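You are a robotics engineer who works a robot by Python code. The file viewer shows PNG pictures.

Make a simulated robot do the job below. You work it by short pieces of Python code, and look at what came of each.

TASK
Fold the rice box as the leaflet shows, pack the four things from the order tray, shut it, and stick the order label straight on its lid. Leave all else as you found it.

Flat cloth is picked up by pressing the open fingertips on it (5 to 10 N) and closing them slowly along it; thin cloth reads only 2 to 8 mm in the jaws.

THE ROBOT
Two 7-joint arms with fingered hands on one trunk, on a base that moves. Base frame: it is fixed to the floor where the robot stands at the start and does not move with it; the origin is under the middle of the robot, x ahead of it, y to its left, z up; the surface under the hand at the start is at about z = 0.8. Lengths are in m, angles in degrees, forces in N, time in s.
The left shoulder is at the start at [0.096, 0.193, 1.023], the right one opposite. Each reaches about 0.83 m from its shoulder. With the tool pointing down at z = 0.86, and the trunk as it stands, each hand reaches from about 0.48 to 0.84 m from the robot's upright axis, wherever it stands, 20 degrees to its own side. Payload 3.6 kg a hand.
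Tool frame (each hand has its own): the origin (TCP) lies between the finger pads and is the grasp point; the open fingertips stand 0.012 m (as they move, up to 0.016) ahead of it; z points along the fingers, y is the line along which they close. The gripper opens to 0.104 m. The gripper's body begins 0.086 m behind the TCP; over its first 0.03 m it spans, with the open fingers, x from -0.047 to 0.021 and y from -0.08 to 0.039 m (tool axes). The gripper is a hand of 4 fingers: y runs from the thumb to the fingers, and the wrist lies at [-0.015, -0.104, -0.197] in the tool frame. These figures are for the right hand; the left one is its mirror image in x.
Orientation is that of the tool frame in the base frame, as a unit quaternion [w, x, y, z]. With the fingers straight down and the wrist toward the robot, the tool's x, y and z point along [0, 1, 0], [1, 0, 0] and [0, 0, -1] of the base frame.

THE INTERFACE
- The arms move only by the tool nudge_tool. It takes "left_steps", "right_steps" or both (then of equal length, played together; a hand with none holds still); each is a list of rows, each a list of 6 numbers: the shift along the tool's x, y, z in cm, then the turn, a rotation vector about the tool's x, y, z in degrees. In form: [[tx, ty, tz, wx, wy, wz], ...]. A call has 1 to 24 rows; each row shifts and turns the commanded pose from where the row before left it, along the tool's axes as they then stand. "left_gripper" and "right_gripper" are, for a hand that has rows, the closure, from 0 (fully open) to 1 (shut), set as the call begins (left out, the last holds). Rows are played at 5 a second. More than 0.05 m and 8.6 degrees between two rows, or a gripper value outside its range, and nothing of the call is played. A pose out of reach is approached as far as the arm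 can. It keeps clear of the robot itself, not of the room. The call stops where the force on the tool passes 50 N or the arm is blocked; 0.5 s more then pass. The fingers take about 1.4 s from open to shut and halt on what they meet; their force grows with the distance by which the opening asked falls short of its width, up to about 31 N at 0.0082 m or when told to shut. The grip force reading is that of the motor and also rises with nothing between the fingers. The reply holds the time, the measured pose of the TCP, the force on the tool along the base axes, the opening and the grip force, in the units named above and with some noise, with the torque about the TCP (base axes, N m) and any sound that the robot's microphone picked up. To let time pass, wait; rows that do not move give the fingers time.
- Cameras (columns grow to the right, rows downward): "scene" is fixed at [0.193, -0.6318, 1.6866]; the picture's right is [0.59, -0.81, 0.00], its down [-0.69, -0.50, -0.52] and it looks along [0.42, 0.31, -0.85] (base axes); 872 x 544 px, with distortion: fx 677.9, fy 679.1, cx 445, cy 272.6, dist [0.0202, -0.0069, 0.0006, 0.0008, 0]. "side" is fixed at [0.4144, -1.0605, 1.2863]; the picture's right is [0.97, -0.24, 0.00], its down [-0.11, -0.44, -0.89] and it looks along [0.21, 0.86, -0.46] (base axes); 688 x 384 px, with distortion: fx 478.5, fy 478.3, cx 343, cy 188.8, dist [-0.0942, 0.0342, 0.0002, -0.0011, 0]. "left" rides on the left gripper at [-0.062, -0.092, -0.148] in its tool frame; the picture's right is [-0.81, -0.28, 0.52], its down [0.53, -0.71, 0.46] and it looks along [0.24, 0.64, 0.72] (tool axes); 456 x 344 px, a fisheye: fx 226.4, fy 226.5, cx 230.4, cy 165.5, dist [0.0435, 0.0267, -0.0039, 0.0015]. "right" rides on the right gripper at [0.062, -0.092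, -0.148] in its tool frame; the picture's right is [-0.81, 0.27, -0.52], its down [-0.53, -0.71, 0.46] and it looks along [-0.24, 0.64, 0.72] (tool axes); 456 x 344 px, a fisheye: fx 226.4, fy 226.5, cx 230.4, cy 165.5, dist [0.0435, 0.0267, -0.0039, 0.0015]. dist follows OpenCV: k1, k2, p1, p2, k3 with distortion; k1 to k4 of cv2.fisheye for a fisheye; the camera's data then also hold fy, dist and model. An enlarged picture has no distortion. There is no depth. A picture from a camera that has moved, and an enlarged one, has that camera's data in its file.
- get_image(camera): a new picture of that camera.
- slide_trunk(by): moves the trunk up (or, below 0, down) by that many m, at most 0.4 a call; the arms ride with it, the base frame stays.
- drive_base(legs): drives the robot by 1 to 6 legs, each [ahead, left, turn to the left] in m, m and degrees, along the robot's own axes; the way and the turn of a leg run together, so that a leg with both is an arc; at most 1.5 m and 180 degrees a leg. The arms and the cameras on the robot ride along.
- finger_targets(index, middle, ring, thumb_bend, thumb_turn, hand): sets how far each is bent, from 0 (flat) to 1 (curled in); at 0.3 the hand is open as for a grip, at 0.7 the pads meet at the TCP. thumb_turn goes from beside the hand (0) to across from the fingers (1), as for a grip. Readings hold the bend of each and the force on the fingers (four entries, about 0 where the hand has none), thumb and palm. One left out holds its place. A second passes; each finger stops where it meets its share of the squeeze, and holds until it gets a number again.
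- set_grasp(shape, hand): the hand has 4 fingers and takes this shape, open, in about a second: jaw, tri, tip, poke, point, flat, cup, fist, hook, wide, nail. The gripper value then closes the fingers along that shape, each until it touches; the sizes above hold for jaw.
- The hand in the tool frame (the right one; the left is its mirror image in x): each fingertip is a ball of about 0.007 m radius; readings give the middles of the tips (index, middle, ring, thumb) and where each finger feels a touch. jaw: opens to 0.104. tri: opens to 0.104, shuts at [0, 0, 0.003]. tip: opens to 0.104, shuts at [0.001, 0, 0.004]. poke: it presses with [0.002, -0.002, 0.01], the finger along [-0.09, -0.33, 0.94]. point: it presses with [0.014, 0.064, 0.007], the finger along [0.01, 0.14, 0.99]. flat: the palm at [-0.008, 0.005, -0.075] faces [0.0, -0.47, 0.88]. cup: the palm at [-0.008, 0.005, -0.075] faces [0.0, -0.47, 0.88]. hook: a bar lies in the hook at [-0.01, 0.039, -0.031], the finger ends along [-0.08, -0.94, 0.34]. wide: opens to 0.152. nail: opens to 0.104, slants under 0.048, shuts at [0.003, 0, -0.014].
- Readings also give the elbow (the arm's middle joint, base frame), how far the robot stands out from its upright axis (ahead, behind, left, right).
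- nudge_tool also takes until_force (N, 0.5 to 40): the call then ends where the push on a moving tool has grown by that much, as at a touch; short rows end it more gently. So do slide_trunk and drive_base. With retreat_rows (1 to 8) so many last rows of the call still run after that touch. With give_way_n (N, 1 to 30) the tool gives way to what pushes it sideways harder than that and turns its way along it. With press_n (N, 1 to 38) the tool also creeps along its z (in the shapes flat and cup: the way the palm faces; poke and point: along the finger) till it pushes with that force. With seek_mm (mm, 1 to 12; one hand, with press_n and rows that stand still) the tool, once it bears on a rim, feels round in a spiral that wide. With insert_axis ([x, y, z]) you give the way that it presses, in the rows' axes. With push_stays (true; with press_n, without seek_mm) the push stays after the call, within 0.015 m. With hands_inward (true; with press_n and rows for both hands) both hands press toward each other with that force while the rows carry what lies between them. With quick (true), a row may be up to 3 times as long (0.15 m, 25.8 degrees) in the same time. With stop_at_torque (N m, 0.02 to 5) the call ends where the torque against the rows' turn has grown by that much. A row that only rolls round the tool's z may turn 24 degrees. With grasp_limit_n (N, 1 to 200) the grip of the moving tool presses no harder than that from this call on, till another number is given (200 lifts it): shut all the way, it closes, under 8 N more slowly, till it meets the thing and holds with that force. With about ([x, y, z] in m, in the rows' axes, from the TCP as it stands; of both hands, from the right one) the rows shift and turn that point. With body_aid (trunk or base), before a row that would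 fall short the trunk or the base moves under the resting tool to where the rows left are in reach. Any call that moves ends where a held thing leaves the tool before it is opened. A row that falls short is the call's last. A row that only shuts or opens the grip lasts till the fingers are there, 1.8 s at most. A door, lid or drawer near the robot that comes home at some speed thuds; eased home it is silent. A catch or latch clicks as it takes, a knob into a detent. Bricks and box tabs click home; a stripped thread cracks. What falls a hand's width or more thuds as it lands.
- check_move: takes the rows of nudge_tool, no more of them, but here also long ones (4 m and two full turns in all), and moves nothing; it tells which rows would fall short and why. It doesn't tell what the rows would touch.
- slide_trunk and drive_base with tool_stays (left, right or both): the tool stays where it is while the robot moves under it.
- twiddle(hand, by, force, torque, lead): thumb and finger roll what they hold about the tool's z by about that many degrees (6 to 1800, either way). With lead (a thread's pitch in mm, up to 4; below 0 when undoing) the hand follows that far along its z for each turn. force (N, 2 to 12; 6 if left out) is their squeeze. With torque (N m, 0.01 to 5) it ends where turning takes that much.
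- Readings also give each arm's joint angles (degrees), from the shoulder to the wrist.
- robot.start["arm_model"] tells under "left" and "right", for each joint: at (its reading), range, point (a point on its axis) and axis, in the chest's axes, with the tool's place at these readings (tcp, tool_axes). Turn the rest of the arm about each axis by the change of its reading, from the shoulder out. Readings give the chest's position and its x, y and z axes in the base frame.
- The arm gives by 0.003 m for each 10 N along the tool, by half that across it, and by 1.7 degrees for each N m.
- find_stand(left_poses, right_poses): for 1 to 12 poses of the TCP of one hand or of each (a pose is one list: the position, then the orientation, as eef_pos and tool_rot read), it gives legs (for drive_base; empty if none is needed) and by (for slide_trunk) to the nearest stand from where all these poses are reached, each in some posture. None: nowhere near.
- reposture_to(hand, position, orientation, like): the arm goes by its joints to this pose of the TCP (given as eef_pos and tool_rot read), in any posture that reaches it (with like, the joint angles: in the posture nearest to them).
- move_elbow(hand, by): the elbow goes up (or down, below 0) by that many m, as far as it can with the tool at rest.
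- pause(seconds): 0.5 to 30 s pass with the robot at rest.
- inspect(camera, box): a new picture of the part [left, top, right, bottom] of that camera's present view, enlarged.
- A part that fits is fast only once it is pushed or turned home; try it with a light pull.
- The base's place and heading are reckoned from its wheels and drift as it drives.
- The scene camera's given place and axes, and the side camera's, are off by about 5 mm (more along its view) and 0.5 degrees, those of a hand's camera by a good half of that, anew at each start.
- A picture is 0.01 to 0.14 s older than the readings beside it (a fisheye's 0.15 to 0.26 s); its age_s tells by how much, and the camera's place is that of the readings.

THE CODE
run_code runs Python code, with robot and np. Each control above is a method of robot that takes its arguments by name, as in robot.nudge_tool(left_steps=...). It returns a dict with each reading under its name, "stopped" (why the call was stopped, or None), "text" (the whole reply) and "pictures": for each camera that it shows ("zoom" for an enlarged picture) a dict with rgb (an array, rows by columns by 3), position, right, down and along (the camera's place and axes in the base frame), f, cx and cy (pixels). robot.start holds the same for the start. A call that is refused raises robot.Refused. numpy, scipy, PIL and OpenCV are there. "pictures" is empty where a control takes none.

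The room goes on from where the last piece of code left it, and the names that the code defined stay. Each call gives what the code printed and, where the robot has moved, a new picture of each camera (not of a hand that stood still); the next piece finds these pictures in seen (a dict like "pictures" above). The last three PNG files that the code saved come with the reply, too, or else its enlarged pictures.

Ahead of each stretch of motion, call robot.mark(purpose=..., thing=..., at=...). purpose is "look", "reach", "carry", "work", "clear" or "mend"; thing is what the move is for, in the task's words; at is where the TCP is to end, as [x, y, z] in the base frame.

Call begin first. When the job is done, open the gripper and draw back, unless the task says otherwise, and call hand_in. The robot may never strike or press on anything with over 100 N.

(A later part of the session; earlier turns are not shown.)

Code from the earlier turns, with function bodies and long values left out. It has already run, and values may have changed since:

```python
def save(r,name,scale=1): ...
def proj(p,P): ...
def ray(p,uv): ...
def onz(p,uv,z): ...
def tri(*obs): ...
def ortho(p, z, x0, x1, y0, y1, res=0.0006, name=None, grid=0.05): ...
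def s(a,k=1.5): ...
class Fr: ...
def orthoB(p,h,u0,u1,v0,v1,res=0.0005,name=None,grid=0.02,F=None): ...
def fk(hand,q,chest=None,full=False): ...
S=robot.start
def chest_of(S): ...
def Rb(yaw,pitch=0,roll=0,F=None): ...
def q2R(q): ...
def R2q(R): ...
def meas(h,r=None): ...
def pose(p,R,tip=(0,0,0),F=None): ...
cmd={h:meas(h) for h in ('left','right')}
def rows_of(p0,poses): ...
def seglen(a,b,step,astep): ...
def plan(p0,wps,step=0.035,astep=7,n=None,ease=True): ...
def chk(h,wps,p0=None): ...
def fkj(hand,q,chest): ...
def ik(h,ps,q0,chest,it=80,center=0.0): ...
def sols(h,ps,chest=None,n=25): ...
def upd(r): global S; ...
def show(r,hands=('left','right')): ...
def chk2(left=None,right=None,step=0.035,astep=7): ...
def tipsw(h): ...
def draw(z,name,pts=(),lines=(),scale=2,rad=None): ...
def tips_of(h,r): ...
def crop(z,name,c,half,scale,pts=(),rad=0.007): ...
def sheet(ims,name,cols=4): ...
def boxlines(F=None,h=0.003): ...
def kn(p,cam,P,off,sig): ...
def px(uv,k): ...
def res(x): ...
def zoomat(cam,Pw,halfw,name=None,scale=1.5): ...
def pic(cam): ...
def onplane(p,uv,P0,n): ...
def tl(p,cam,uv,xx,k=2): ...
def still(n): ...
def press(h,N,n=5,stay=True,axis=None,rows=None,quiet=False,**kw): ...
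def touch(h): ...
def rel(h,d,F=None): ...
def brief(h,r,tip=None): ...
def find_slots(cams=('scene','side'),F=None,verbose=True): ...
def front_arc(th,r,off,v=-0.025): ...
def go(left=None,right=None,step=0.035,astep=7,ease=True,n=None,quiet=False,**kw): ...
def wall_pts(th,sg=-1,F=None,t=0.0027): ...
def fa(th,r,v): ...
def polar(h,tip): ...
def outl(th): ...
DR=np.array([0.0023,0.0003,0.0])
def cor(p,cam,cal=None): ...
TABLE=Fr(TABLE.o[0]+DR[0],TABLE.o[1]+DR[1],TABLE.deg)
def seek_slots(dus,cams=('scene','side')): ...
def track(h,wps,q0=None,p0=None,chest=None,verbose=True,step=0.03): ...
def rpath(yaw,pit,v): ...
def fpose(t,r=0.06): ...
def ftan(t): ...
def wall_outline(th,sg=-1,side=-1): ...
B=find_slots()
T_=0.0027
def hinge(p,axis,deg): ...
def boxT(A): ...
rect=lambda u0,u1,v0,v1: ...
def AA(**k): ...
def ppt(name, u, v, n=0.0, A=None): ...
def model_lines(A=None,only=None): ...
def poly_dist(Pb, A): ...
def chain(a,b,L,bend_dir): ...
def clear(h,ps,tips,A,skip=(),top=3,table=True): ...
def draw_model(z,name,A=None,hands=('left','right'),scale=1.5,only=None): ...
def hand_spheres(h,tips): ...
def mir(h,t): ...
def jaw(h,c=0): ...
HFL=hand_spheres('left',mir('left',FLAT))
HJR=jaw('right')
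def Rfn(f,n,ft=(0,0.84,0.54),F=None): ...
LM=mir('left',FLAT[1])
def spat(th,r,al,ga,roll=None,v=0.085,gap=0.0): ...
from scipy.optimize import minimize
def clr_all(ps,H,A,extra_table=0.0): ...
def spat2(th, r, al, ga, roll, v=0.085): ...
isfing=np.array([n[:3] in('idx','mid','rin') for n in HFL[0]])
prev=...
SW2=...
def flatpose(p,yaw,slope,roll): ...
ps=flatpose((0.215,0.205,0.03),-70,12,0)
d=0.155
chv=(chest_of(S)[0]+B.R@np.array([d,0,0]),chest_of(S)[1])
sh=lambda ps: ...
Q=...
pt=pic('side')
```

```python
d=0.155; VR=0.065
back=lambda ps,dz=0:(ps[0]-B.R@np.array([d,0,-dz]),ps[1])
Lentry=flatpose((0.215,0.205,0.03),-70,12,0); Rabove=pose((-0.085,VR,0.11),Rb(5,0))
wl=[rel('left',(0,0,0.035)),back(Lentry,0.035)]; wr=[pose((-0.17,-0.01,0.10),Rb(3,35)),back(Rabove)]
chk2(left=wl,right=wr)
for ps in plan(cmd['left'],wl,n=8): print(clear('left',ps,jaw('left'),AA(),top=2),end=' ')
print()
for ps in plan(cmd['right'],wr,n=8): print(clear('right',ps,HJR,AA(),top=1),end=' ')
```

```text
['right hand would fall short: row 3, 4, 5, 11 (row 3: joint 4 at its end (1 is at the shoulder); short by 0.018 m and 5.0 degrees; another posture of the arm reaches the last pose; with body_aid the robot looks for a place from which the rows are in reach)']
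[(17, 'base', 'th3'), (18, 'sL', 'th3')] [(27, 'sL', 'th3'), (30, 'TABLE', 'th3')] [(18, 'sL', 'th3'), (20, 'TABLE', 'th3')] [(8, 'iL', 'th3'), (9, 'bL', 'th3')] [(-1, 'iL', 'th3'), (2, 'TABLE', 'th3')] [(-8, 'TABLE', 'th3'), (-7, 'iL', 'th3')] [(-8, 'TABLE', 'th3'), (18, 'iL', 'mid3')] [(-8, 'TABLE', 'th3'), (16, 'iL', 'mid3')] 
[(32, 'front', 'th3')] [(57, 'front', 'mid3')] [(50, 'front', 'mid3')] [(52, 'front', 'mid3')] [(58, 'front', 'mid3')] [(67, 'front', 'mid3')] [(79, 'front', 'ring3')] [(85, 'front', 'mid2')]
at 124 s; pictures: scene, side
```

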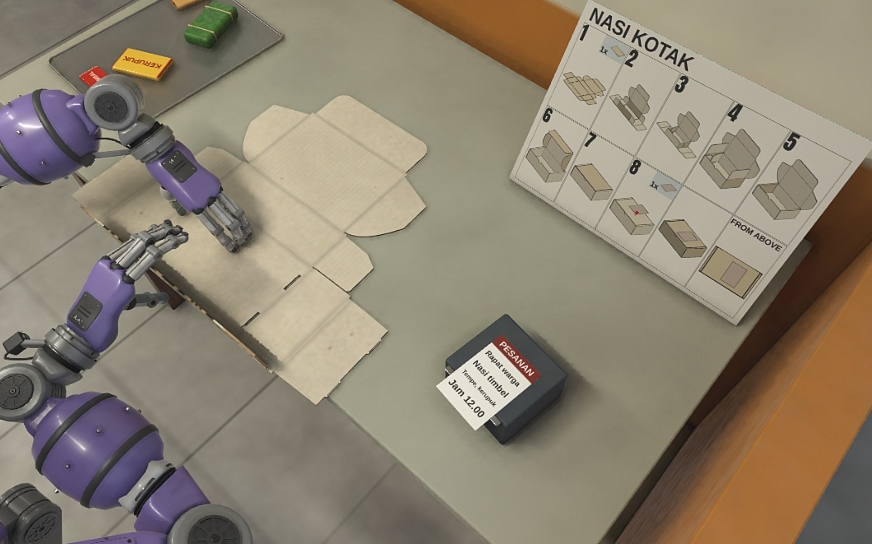

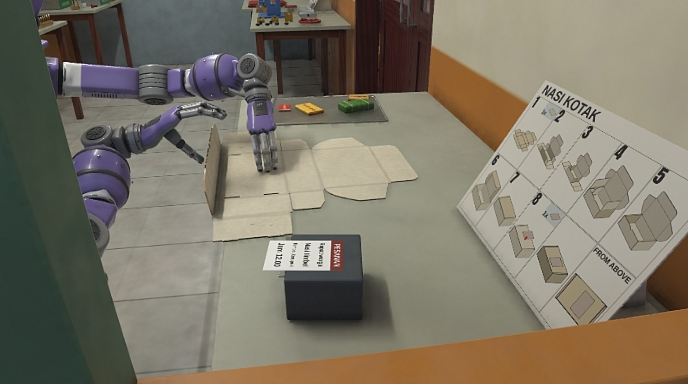

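```python
VR=0.07; Rabove=pose((-0.082,VR,0.108),Rb(3,0))
wl=[rel('left',(0,0,0.04)),back(Lentry,0.075)]
for mid in [pose((-0.115,0.0,0.125),Rb(3,35)),pose((-0.13,0.03,0.125),Rb(3,30))]:
    wr=[mid,back(Rabove)]; Q,E=track('right',wr); print(Q[:,3].round(),Q[:,5].round()); chk2(left=wl,right=wr)
    print([clear('right',ps,HJR,AA(),top=1)[0] for ps in plan(cmd['right'],wr,n=8)])
print([clear('left',ps,jaw('left'),AA(),top=1)[0] for ps in plan(cmd['left'],wl,n=8)])
def hh(pl,Hl,pr,Hr):
    a=pl[0]+Hl[1]@pl[1].T;b=pr[0]+Hr[1]@pr[1].T; D=np.linalg.norm(a[:,None]-b[None],axis=2)-Hl[2][:,None]-Hr[2][None]; i,j=np.unravel_index(D.argmin(),D.shape); return round(D[i,j]*1000),Hl[0][i],Hr[0][j]
print([hh(a,jaw('left'),b,HJR) for a,b in zip(plan(cmd['left'],wl,n=10),plan(cmd['right'],wr,n=10))])
```

```text
right err 0.0708 min margins [85, 0, 80, 3, 118, 0, 108] end [49, -23, -52, 141, -46, -115, 14] elbow z min 0.76
[140. 141. 140. 139. 138. 139. 140. 141.] [ -97. -104. -112. -115. -115. -115. -115. -115.]
['every row is in reach']
[(22, 'front', 'th3'), (40, 'front', 'th3'), (58, 'front', 'th3'), (61, 'front', 'mid3'), (50, 'front', 'mid3'), (54, 'front', 'mid3'), (71, 'front', 'mid3'), (82, 'front', 'mid2')]
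right err 0.0708 min margins [86, 0, 79, 3, 118, 0, 109] end [49, -23, -52, 141, -46, -115, 14] elbow z min 0.76
[139. 140. 139. 136. 135. 137. 139. 141.] [ -97. -104. -113. -115. -115. -115. -115. -115.]
['every row is in reach']
[(24, 'front', 'th3'), (44, 'front', 'th3'), (63, 'front', 'th3'), (64, 'front', 'mid3'), (51, 'front', 'mid3'), (54, 'front', 'mid3'), (71, 'front', 'mid3'), (82, 'front', 'mid2')]
[(17, 'base', 'th3'), (36, 'sL', 'th3'), (32, 'sL', 'th3'), (28, 'bL', 'th3'), (25, 'iL', 'th3'), (21, 'iL', 'th3'), (20, 'TABLE', 'th3'), (18, 'TABLE', 'th3')]
[(78, 'palm', 'idx3'), (68, 'palm', 'idx3'), (83, 'palm', 'idx3'), (99, 'idx1', 'idx3'), (114, 'idx1', 'idx3'), (139, 'idx1', 'idx3'), (168, 'idx1', 'idx3'), (199, 'idx2', 'idx3'), (231, 'idx2', 'idx3'), (247, 'idx2', 'idx3')]
at 126 s; pictures: scene, side
```

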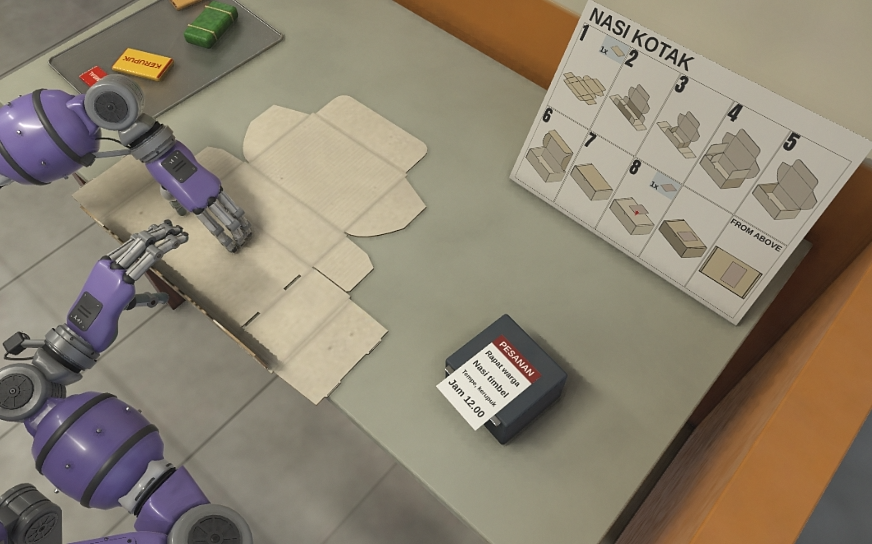

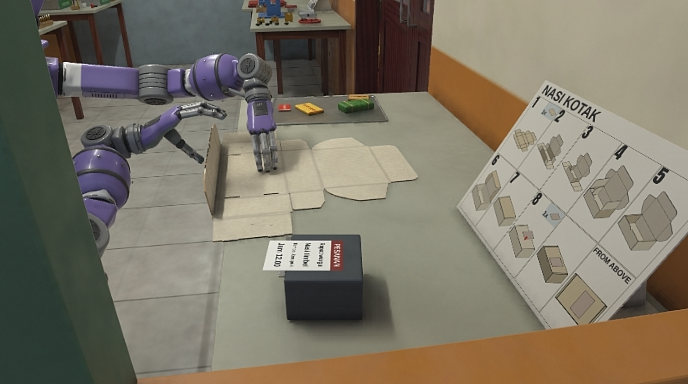

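```python
robot.mark(purpose='reach',thing='front wall (to tip the blank) and lid',at=Rabove[0].tolist())
r=go(left=wl,right=wr)
r=upd(robot.set_grasp(shape='flat',hand='left')); cmd['left']=meas('left'); cmd['right']=meas('right')
print(S['left_elbow'],S['right_elbow'],S['stands out'],S['chest position'])
```

```text
left tcp(box mm) [ 20.  287.8  41.5] F(box) [-0.6 -0.7  0.1] open 0.0952 ff [0.0, 0.0, 0.0, 0.0, 0.0, 0.1] q [106, 39, -41, 46, 108, -87, -73]
    tips(box mm) [[33.4, 232.1, 58.4], [49.8, 238.3, 57.4], [65.0, 243.9, 61.6], [1.4, 340.4, 20.0]]
right tcp(box mm) [-235.7   68.7  106.9] F(box) [ 0.1 -1.2  0.3] open 0.0963 ff [0.0, 0.0, 0.0, 0.0, 0.0, 0.0] q [148, 12, -87, 130, 78, -100, 116]
    tips(box mm) [[-178.5, 78.3, 103.2], [-176.5, 61.1, 102.3], [-174.1, 43.9, 107.0], [-294.8, 65.5, 104.8]]
    ["left joints allow a turn about the tool's z of: [10.0, -200.0]", "right joints allow a turn about the tool's z of: [80.0, -260.0]"]
[0.1789, 0.3897, 0.9478] [0.2219, -0.2203, 1.1316] [0.72, 0.292, 0.497, 0.296] [-0.082, 0.0132, 1.0299]
at 132 s; pictures: scene, right, left, side
```

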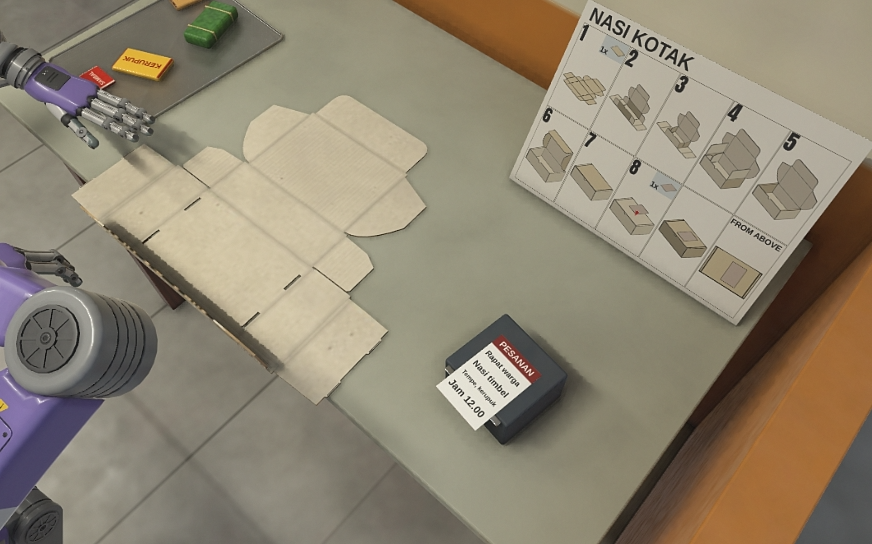

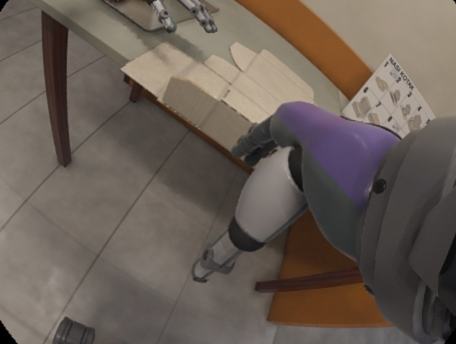

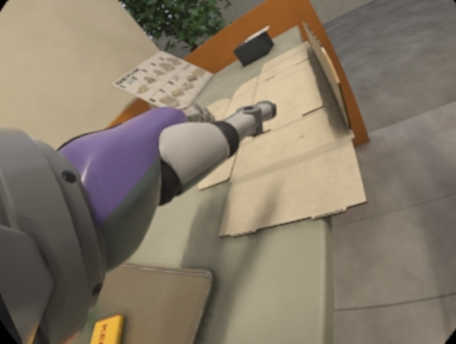

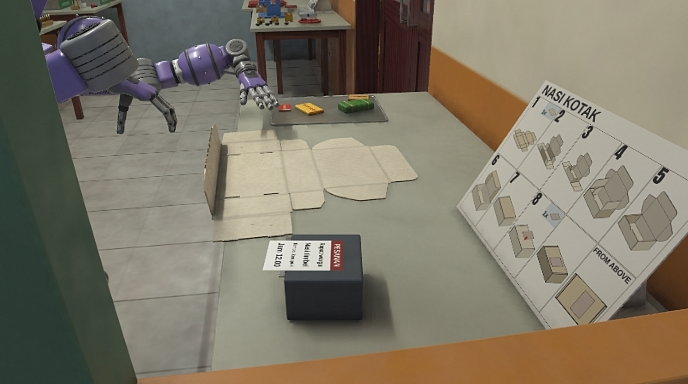

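```python
r=upd(robot.drive_base(legs=[[0.1547,-0.0103,0]])); cmd['left']=meas('left');cmd['right']=meas('right'); show(r); print(S['robot x, y, heading'],S['left_elbow'],S['right_elbow'])
def tipsheet(items,name='a.png'):
    ims=[];Z=[]
    for cam,h,i in items:
        P=tipsw(h)[i]; z=zoomat(cam,P,45 if cam=='side' else 60); k=z['f']/np.linalg.norm(P-z['position'])/1000
        half=int(18*k); ims.append(crop(z,'/tmp/t.png',proj(z,P)[0],half,180/half,[P]).resize((360,360))); Z.append(z)
    sheet(ims,name); print('10 px per mm');return Z
items=[('side','right',3),('side','right',2),('side','left',1),('side','left',3),('scene','left',1),('scene','left',0),('scene','left',3),('scene','right',2)]
Z=tipsheet(items)
```

```text
left tcp(box mm) [173.4 287.8  42.9] F(box) [-0.3 -0.1 -0.4] open 0.0961 ff [0.1, 0.0, 0.0, 0.0, 0.0, 0.1] q [106, 39, -41, 46, 108, -87, -73]
    tips(box mm) [[189.6, 206.9, 99.0], [215.8, 204.0, 96.3], [231.8, 220.8, 97.8], [150.2, 238.8, 106.6]]
right tcp(box mm) [-81.2  68.5 107.3] F(box) [-0.4  0.7 -0.7] open 0.0963 ff [0.1, 0.0, 0.1, 0.0, 0.0, 0.0] q [148, 12, -87, 130, 78, -99, 116]
    tips(box mm) [[-23.9, 78.1, 103.7], [-21.9, 60.9, 102.8], [-19.5, 43.7, 107.5], [-140.2, 65.3, 105.1]]
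[-0.0071, 0.0003, -0.1] [0.3341, 0.3775, 0.9489] [0.3777, -0.2299, 1.1331]
10 px per mm
at 137 s; pictures: scene, right, left, side, t.png, a.png
```

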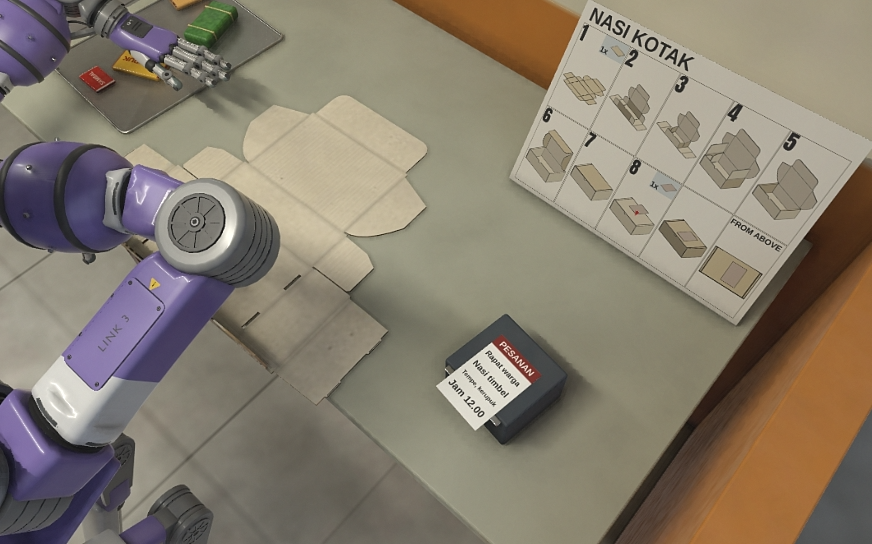

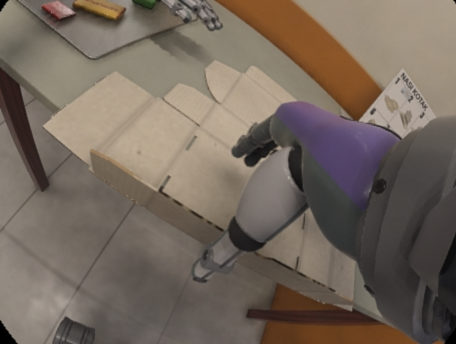

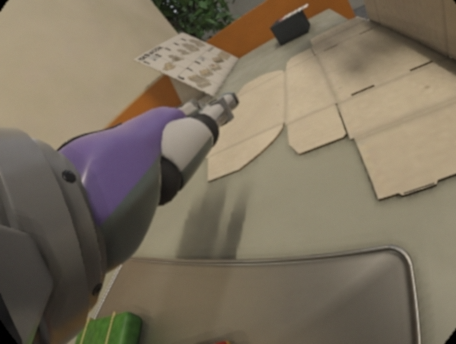

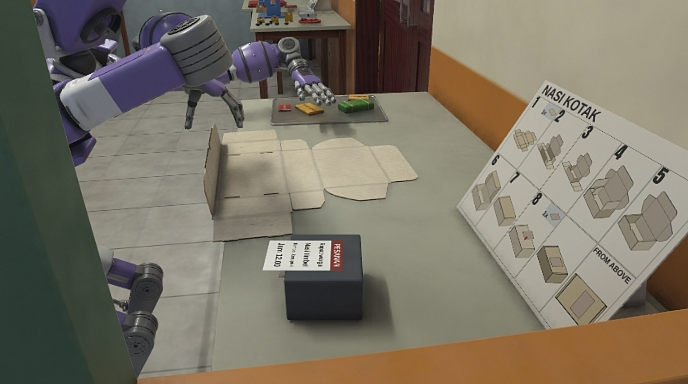

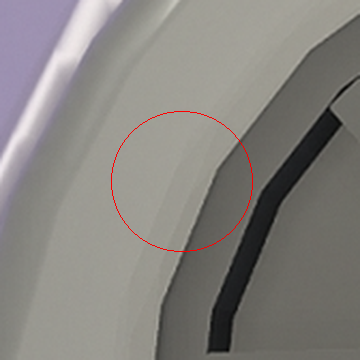

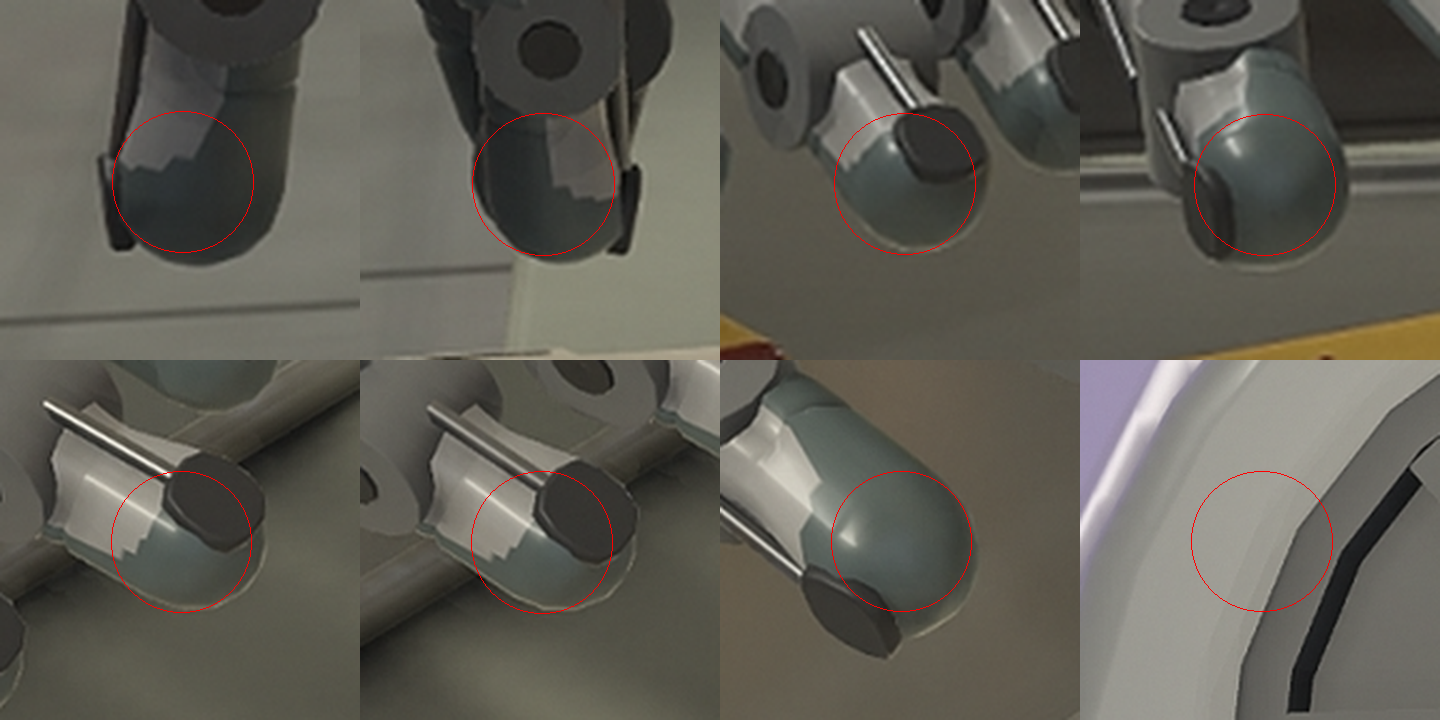

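```python
def shiftworld(dv):
    global DR,B,TABLE
    dv=np.array(dv,float); DR=DR+dv; B=Fr(B.o[0]+dv[0],B.o[1]+dv[1],B.deg); TABLE=Fr(TABLE.o[0]+dv[0],TABLE.o[1]+dv[1],TABLE.deg)
shiftworld((-0.001,0.0003,0))
Lentry=flatpose((0.215,0.205,0.034),-70,12,0); Rpinch=pose((-0.0865,VR,0.062),Rb(0,3))
def seesaw(t):
    p=ppt('front',-0.079-0.0555,VR,-T_/2,AA(tilt=t)); return pose(p,Rb(0,3+t*0.45),(0,0,0.004))
Rpinch=seesaw(0); print(B.b(Rpinch[0]))
chk2(left=[Lentry],right=[Rpinch,seesaw(11),seesaw(22)])
robot.mark(purpose='reach',thing='front wall (to tip the blank) and lid',at=Rpinch[0].tolist())
r=go(left=[Lentry],right=[Rpinch],right_gripper=0.6,n=5,quiet=True)
r=upd(robot.nudge_tool(right_steps=still(1),right_gripper=1.0,grasp_limit_n=16)); brief('right',r); print(S['right_opening'],S['left_elbow']); show(r,['left'])
z=zoomat('side',B.w((0.05,0.05,0.05)),150); draw_model(z,'a.png',hands=(),scale=1.7)
```

```text
[-0.08635328  0.07        0.06174937]
['every row is in reach']
right pt [-87.7  69.6  63. ] F [ 0.5 -0.4 -1. ] [9.0, 3.2, 3.6, 0.0, 15.6, 0.0] ['right_touch: [[0.0076, -0.0004, 0.0036], [-0.0111, -0.0002, 0.0042], [-0.0277, -0.0015, 0.0009], [-0.0002, -0.0041, 0.0018]]'] 
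0.0 [0.3311, 0.3683, 0.9243]
left tcp(box mm) [174.9 288.5 -22.7] F(box) [-0.2 -0.2 -0.3] open 0.0961 ff [0.0, 0.0, 0.0, 0.1, 0.0, 0.0] q [100, 37, -39, 42, 108, -84, -81]
    tips(box mm) [[190.5, 208.7, 35.0], [216.6, 205.7, 32.7], [232.7, 222.5, 34.0], [148.8, 240.0, 41.0]]
    ["right joints allow a turn about the tool's z of: [70.0, -280.0]"]
at 143 s; pictures: scene, right, left, side, a.png
```

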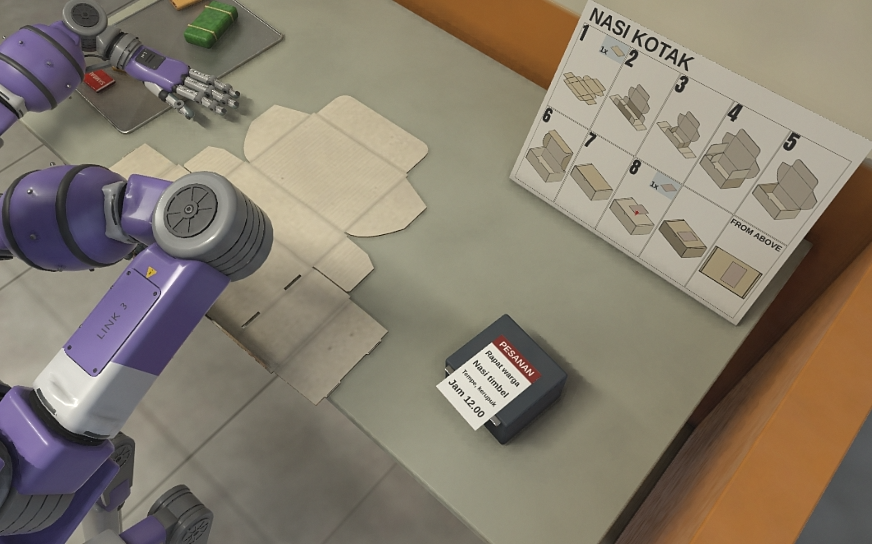

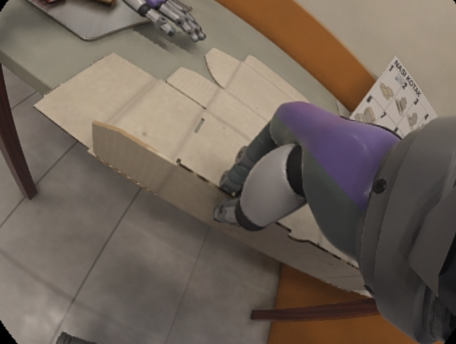

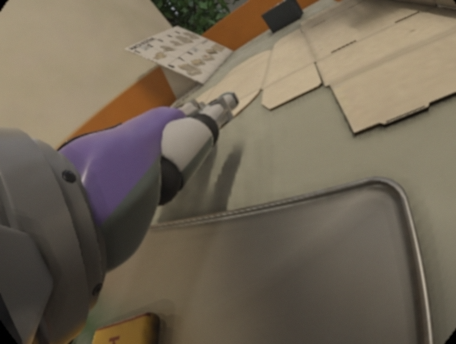

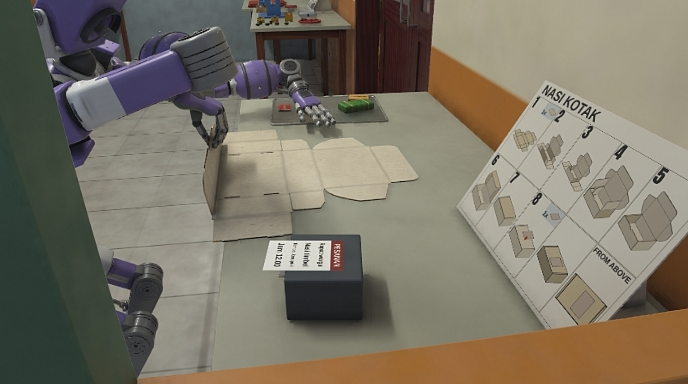

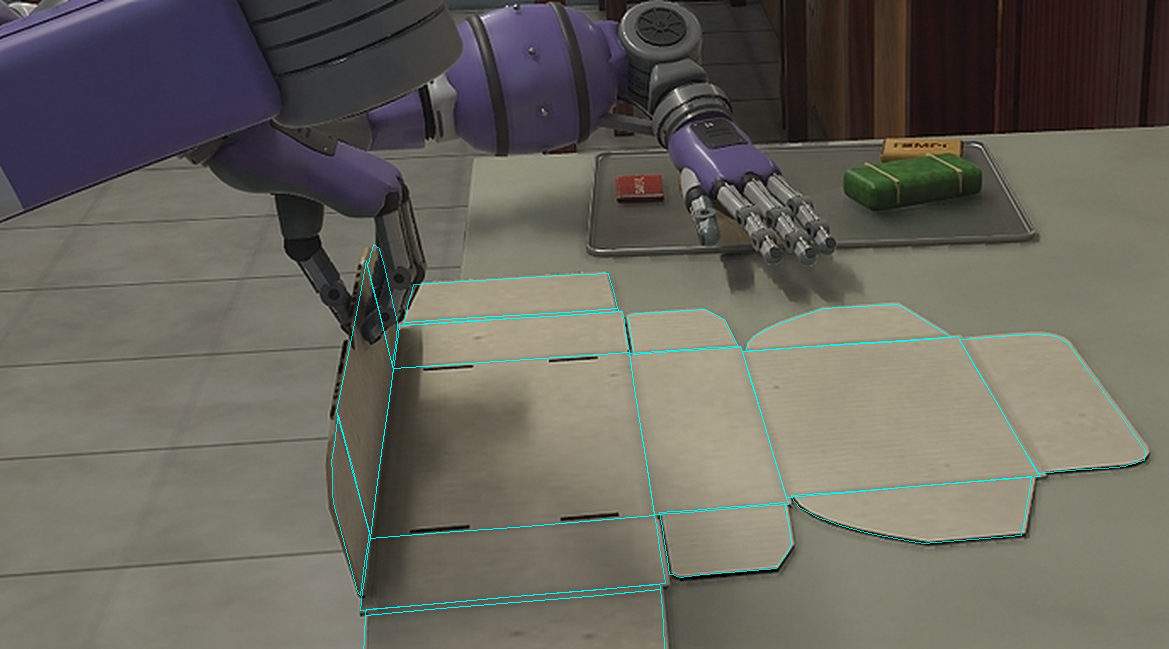

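```python
robot.mark(purpose='work',thing='rice box blank (tip it to raise the lid)',at=seesaw(23)[0].tolist())
r=go(right=[seesaw(8),seesaw(16),seesaw(23)],n=8,quiet=True); brief('right',r)
z=zoomat('side',B.w((0.1,0.0,0.05)),150); draw_model(z,'a.png',A=AA(tilt=20),hands=(),scale=1.7)
```

```text
right pt [-108.1   70.6   45.2] F [-0.7  0.9  3.6] [10.8, 3.9, 3.4, 0.0, 16.8, 0.0] ['right_touch: [[0.0049, 0.0002, 0.0054], [-0.0104, -0.0013, 0.0043], [-0.0275, -0.0024, 0.0018], [-0.0003, -0.0053, 0.0003]]']
at 145 s; pictures: scene, right, side, a.png
```

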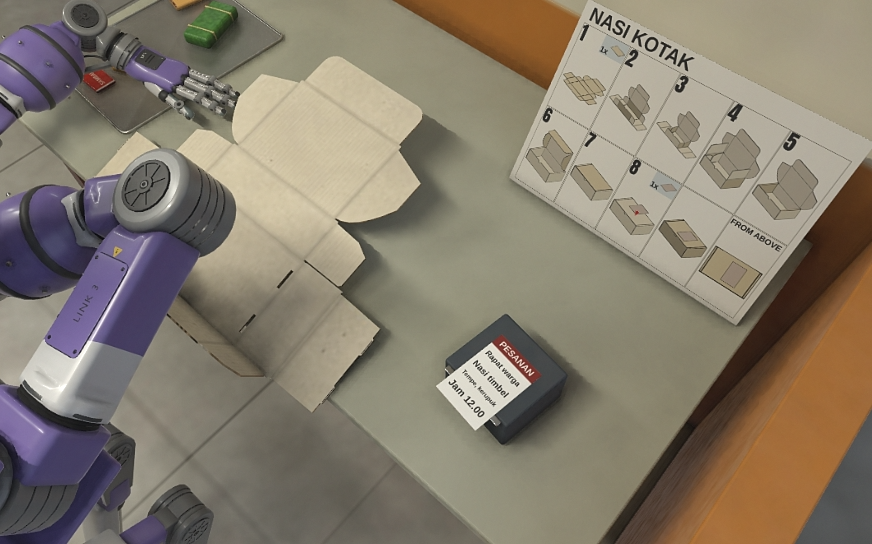

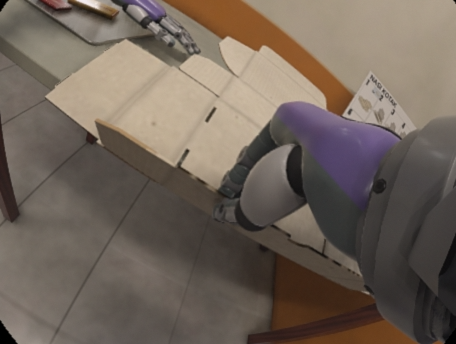

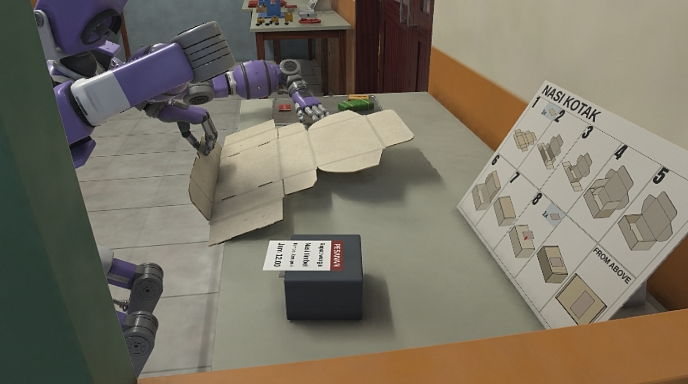

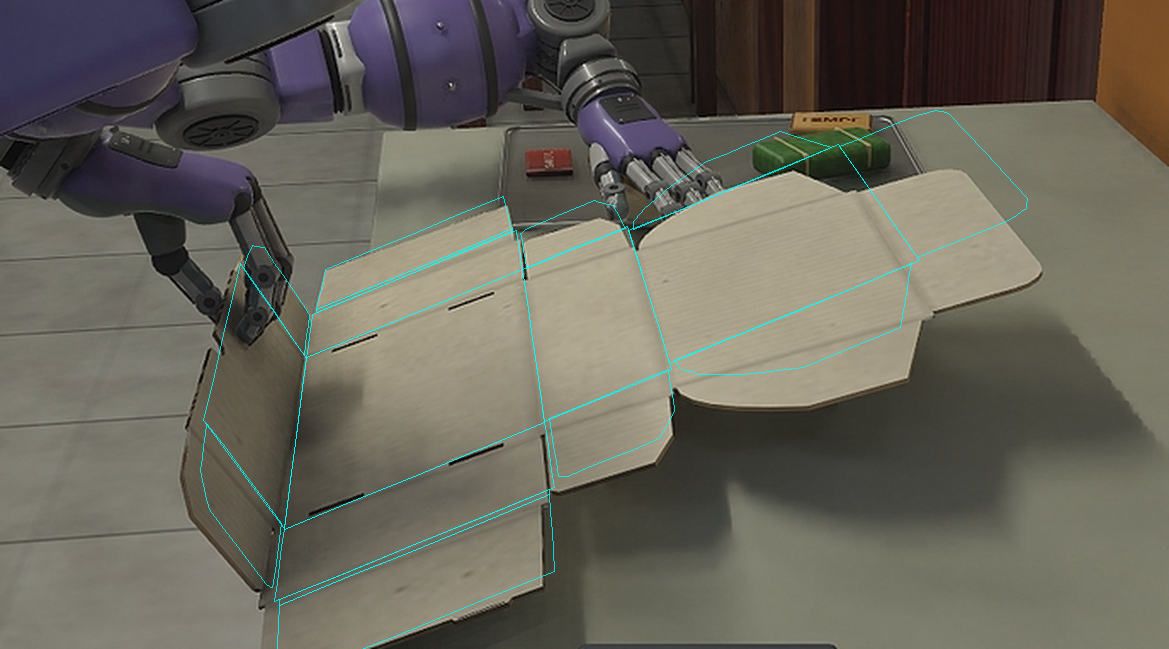

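```python
Lin=flatpose((0.25,0.085,0.028),-72,11,0)
At=AA(tilt=18,back=-3,lid=-2.5)
print([clear('left',p,HFL,At,top=2) for p in plan(cmd['left'],[flatpose((0.235,0.145,0.027),-70,12,0),Lin],n=4)])
robot.mark(purpose='reach',thing='lid (hand under it)',at=Lin[0].tolist())
r=go(left=[flatpose((0.235,0.145,0.027),-70,12,0),Lin],step=0.025,quiet=True); brief('left',r,LM); print(S['left_elbow'])
z=zoomat('side',B.w((0.1,0.0,0.05)),150); draw_model(z,'a.png',A=At,hands=(),scale=1.5)
r=go(right=[seesaw(17),seesaw(11)],n=4,quiet=True); brief('right',r); brief('left',r,LM)
z=zoomat('side',B.w((0.1,0.0,0.05)),150); draw_model(z,'b.png',A=AA(tilt=10),hands=(),scale=1.5)
```

```text
[[(24, 'TABLE', 'mid3'), (30, 'eBL', 'th3')], [(20, 'TABLE', 'mid3'), (23, 'dL', 'idx2')], [(16, 'dL', 'palm'), (20, 'TABLE', 'mid3')], [(7, 'dL', 'palm'), (21, 'TABLE', 'mid3')]]
left pt [249.8  84.6  27.5] F [-0.4  0.2 -0.5] [0.0, 0.1, 0.0, 0.0, 0.0, 0.0] [] 
[0.3621, 0.3048, 0.9164]
right pt [-98.3  70.2  55.1] F [-0.5  0.2  1.2] [10.0, 2.2, 2.4, 0.0, 15.0, 0.0] ['right_touch: [[0.004, 0.0002, 0.0054], [-0.0103, -0.0016, 0.0048], [-0.0268, -0.0038, 0.001], [-0.0014, -0.0033, 0.0011]]'] 
left pt [250.1  85.2  27. ] F [ 0.1  0.4 -0.4] [0.5, 0.0, 0.0, 0.0, 0.0, 0.0] ['left_touch: [[-0.0117, 0.045, -0.0786], -, -, -]']
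at 148 s; pictures: scene, right, left, side, a.png, b.png
```

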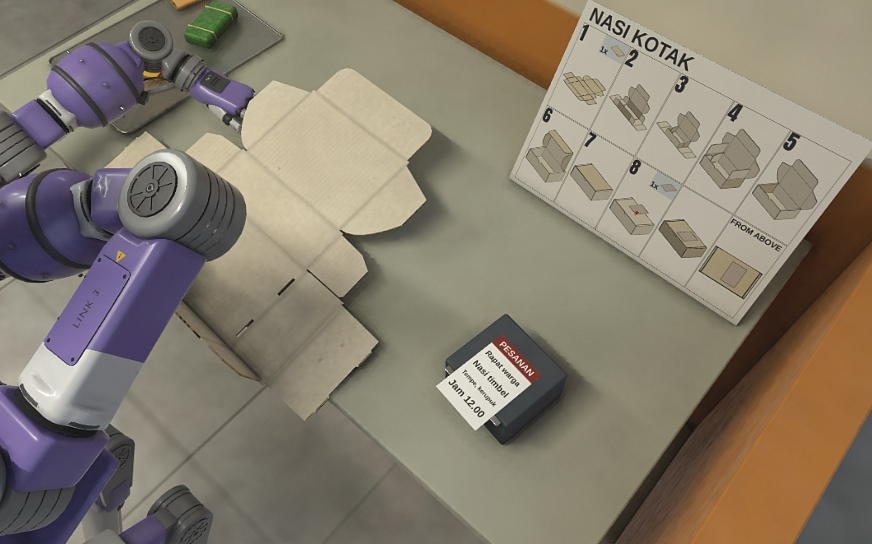

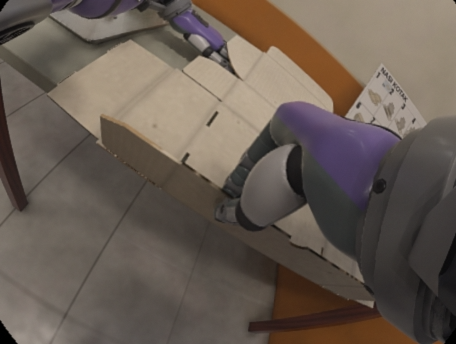

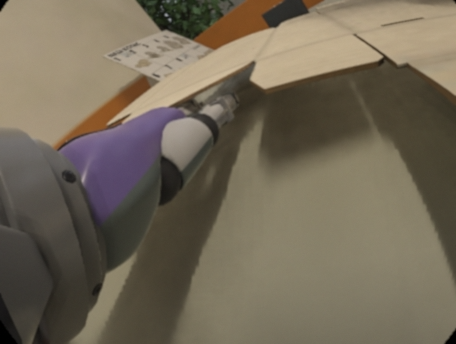

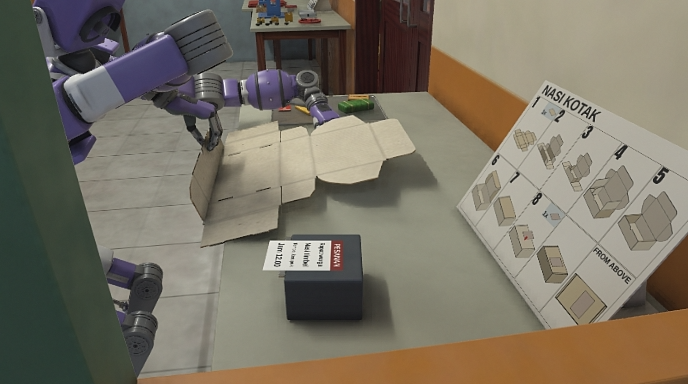

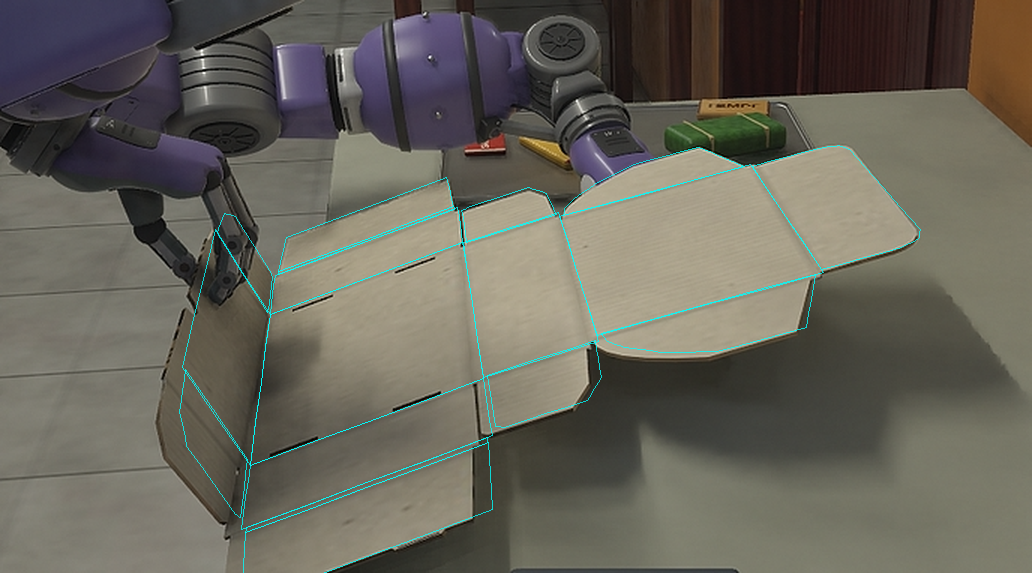

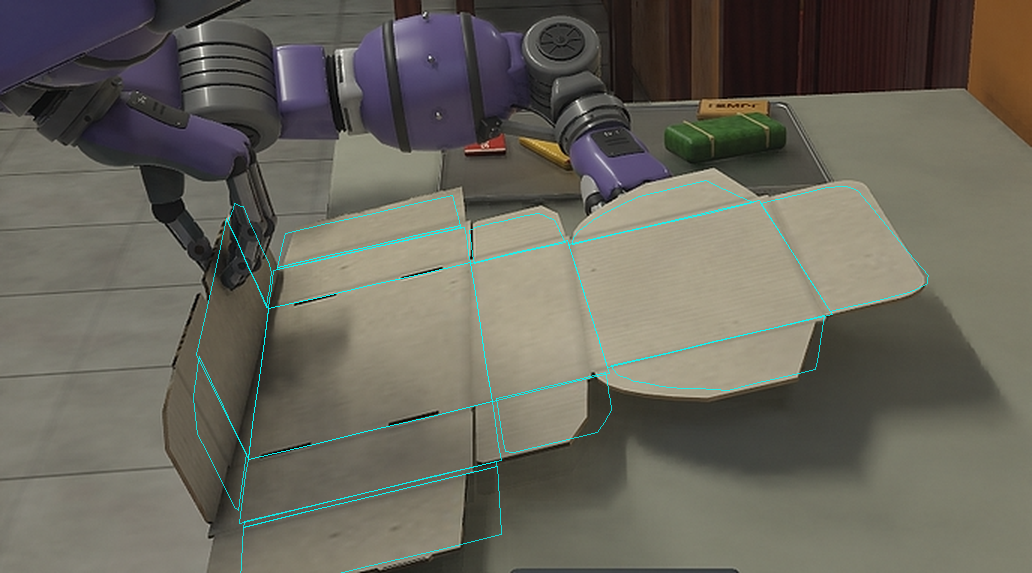

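```python
Rhold=pose((-0.070,VR,0.016),Rb(0,-3))
robot.mark(purpose='reach',thing='rice box base (hold it down)',at=Rhold[0].tolist())
r=go(right=[pose((-0.094,VR,0.052),Rb(0,5)),pose((-0.082,VR,0.036),Rb(0,0)),Rhold],n=7,ease=False,right_gripper=0.0,grasp_limit_n=200,quiet=True); brief('right',r)
r=press('right',22,n=6,axis=(0,0,-1),quiet=True); brief('right',r); brief('left',r,LM)
z=zoomat('side',B.w((0.1,0.0,0.05)),150); draw_model(z,'b.png',A=AA(back=16),hands=(),scale=1.7)
```

```text
right pt [-72.   70.9  19.9] F [-5.2 -0.6  9.9] [0.1, 10.0, 0.1, 0.0, 0.0, 0.0] ['right_touch: [-, [-0.0102, 0.0485, 0.0112], -, -]'] 
right pt [-69.1  69.9  13.2] F [-1.6  0.3 19.3] [0.0, 19.4, 0.0, 0.1, 0.0, 0.0] ['right_touch: [-, [-0.0096, 0.0654, 0.0111], -, -]'] 
left pt [248.4  84.8  26.5] F [ 1.3  1.2 -3.2] [0.0, 0.0, 0.1, 0.0, 3.2, 0.0] ['left_touch: [-, -, -, [-0.0468, 0.0614, -0.0487]]']
at 152 s; pictures: scene, right, side, b.png
```

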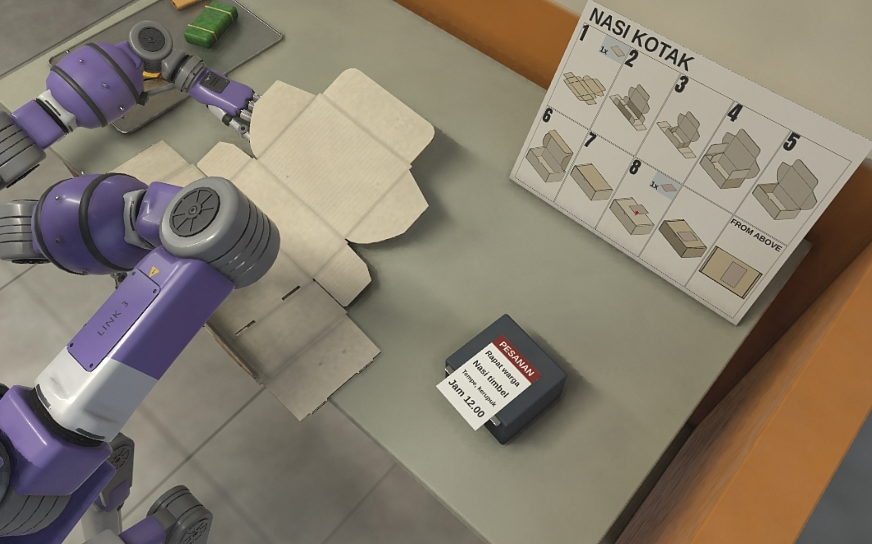

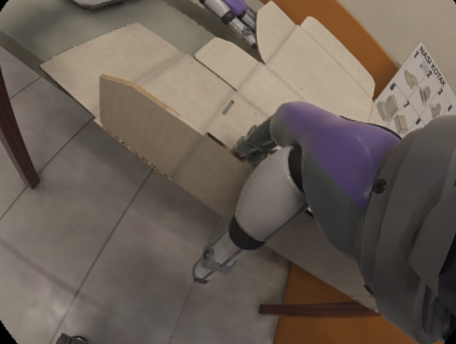

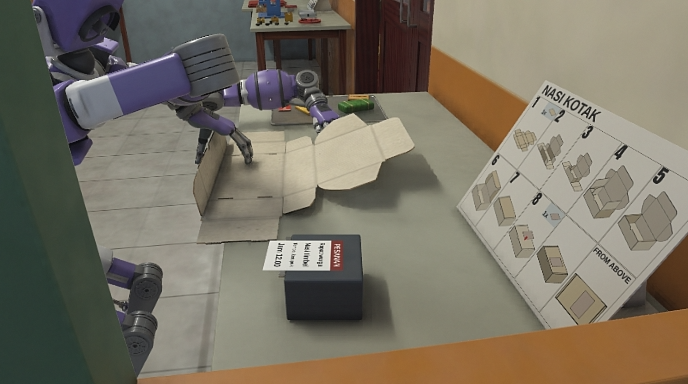

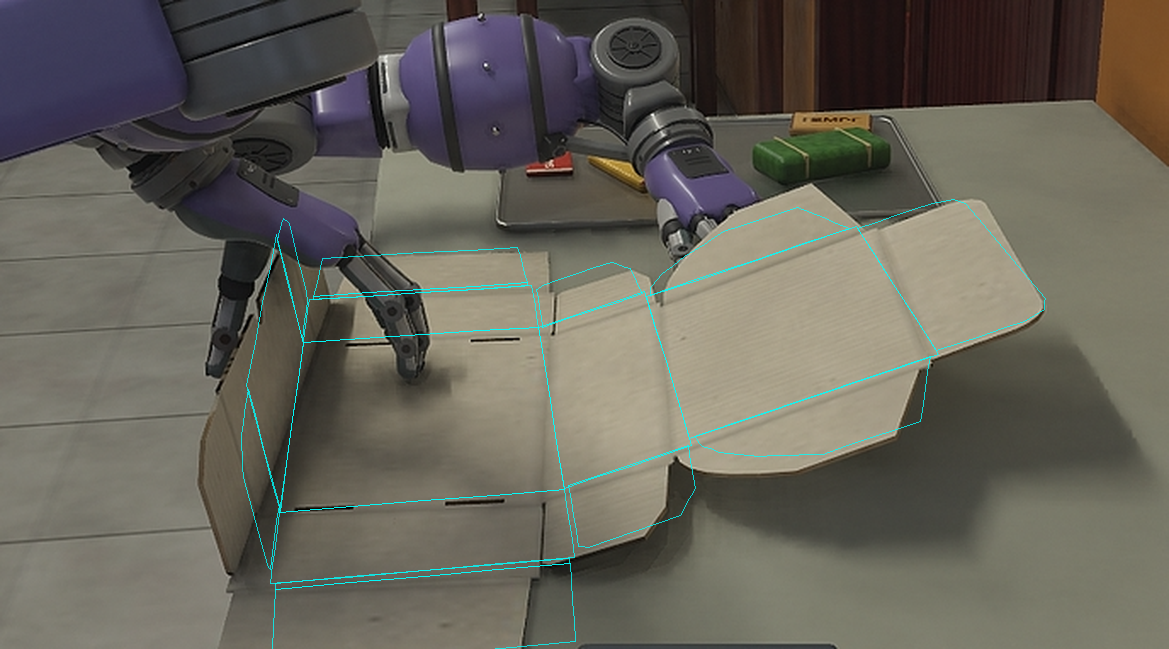

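```python
def fitF(pairs,F=None):
    F=F or B
    A=np.array([a for a,q in pairs],float); Q=np.array([F.b(q)[:2] for a,q in pairs])
    a=A-A.mean(0);q=Q-Q.mean(0); th=np.arctan2((a[:,0]*q[:,1]-a[:,1]*q[:,0]).sum(),(a*q).sum())
    Rm=np.array([[np.cos(th),-np.sin(th)],[np.sin(th),np.cos(th)]]); t=Q.mean(0)-Rm@A.mean(0); o=F.w((t[0],t[1],0))
    print('shift',(t*1000).round(1),'turn %.2f'%np.degrees(th),'res',((A@Rm.T+t-Q)*1000).round(1).tolist()); return Fr(o[0],o[1],F.deg+np.degrees(th))
g=lambda uv:onz(z,px(uv,1.7),0.8027)
B=fitF([((-0.0418,-0.117),g((325,509))),((0.0418,-0.117),g((474.5,502.5))),((0.0418,0.117),g((495,340)))])
B=find_slots(); print(B.o,B.deg)
def edge_u(v): # table edge in the box frame at side position v
    a=B.b(TABLE.o); d_=B.R.T@TABLE.R[:,1]; return a[0]+d_[0]*(v-a[1])/d_[1]
print([round(edge_u(v),3) for v in (-0.28,-0.12,0,0.12,0.28)]); show(r)
z=zoomat('side',B.w((0.1,0.0,0.05)),150); draw_model(z,'a.png',A=AA(back=17,dL=12,front=80),hands=(),scale=1.7)
z=zoomat('scene',B.w((0.18,0.12,0.05)),130); draw_model(z,'b.png',A=AA(back=17,dL=12),hands=('left',),scale=1.5)
z=zoomat('left',tipsw('left')[3],110,'c.png',2)
```

```text
shift [-3.1 -9. ] turn -4.88 res [[-0.3, 0.3], [0.4, -0.1], [-0.1, -0.2]]
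[(2, 'scene', [0.0031, 0.0008]), (3, 'scene', [-0.0008, 0.0002]), (0, 'side', [-0.0017, 0.0001]), (1, 'side', [0.0007, 0.0002]), (2, 'side', [-0.0005, -0.0001]), (3, 'side', [-0.0002, -0.0])]
shift [-0.   0.2] turn 0.18
[ 0.45107293 -0.02729709  0.8       ] -8.507149759191428
[np.float64(-0.024), np.float64(-0.036), np.float64(-0.044), np.float64(-0.053), np.float64(-0.064)]
left tcp(box mm) [198.6 194.  -30.5] F(box) [ 1.2  1.3 -3.2] open 0.0001 ff [0.0, 0.0, 0.1, 0.0, 3.2, 0.0] q [101, 25, -42, 41, 104, -76, -77]
    tips(box mm) [[218.3, 115.4, 28.6], [243.8, 113.8, 26.0], [259.0, 131.3, 27.3], [174.2, 144.8, 33.3]]
right tcp(box mm) [-72.2  73.   13.2] F(box) [-1.6  0.2 19.3] open 0.1041 ff [0.0, 19.4, 0.0, 0.1, 0.0, 0.0] q [143, 8, -104, 129, 65, -92, 127]
    tips(box mm) [[-14.5, 83.5, 9.4], [-8.0, 67.6, 10.6], [-9.8, 51.2, 13.1], [-132.0, 68.3, 10.6]]
    ["right joints allow a turn about the tool's z of: [100.0, -80.0]"]
at 152 s; pictures: a.png, b.png, c.png
```

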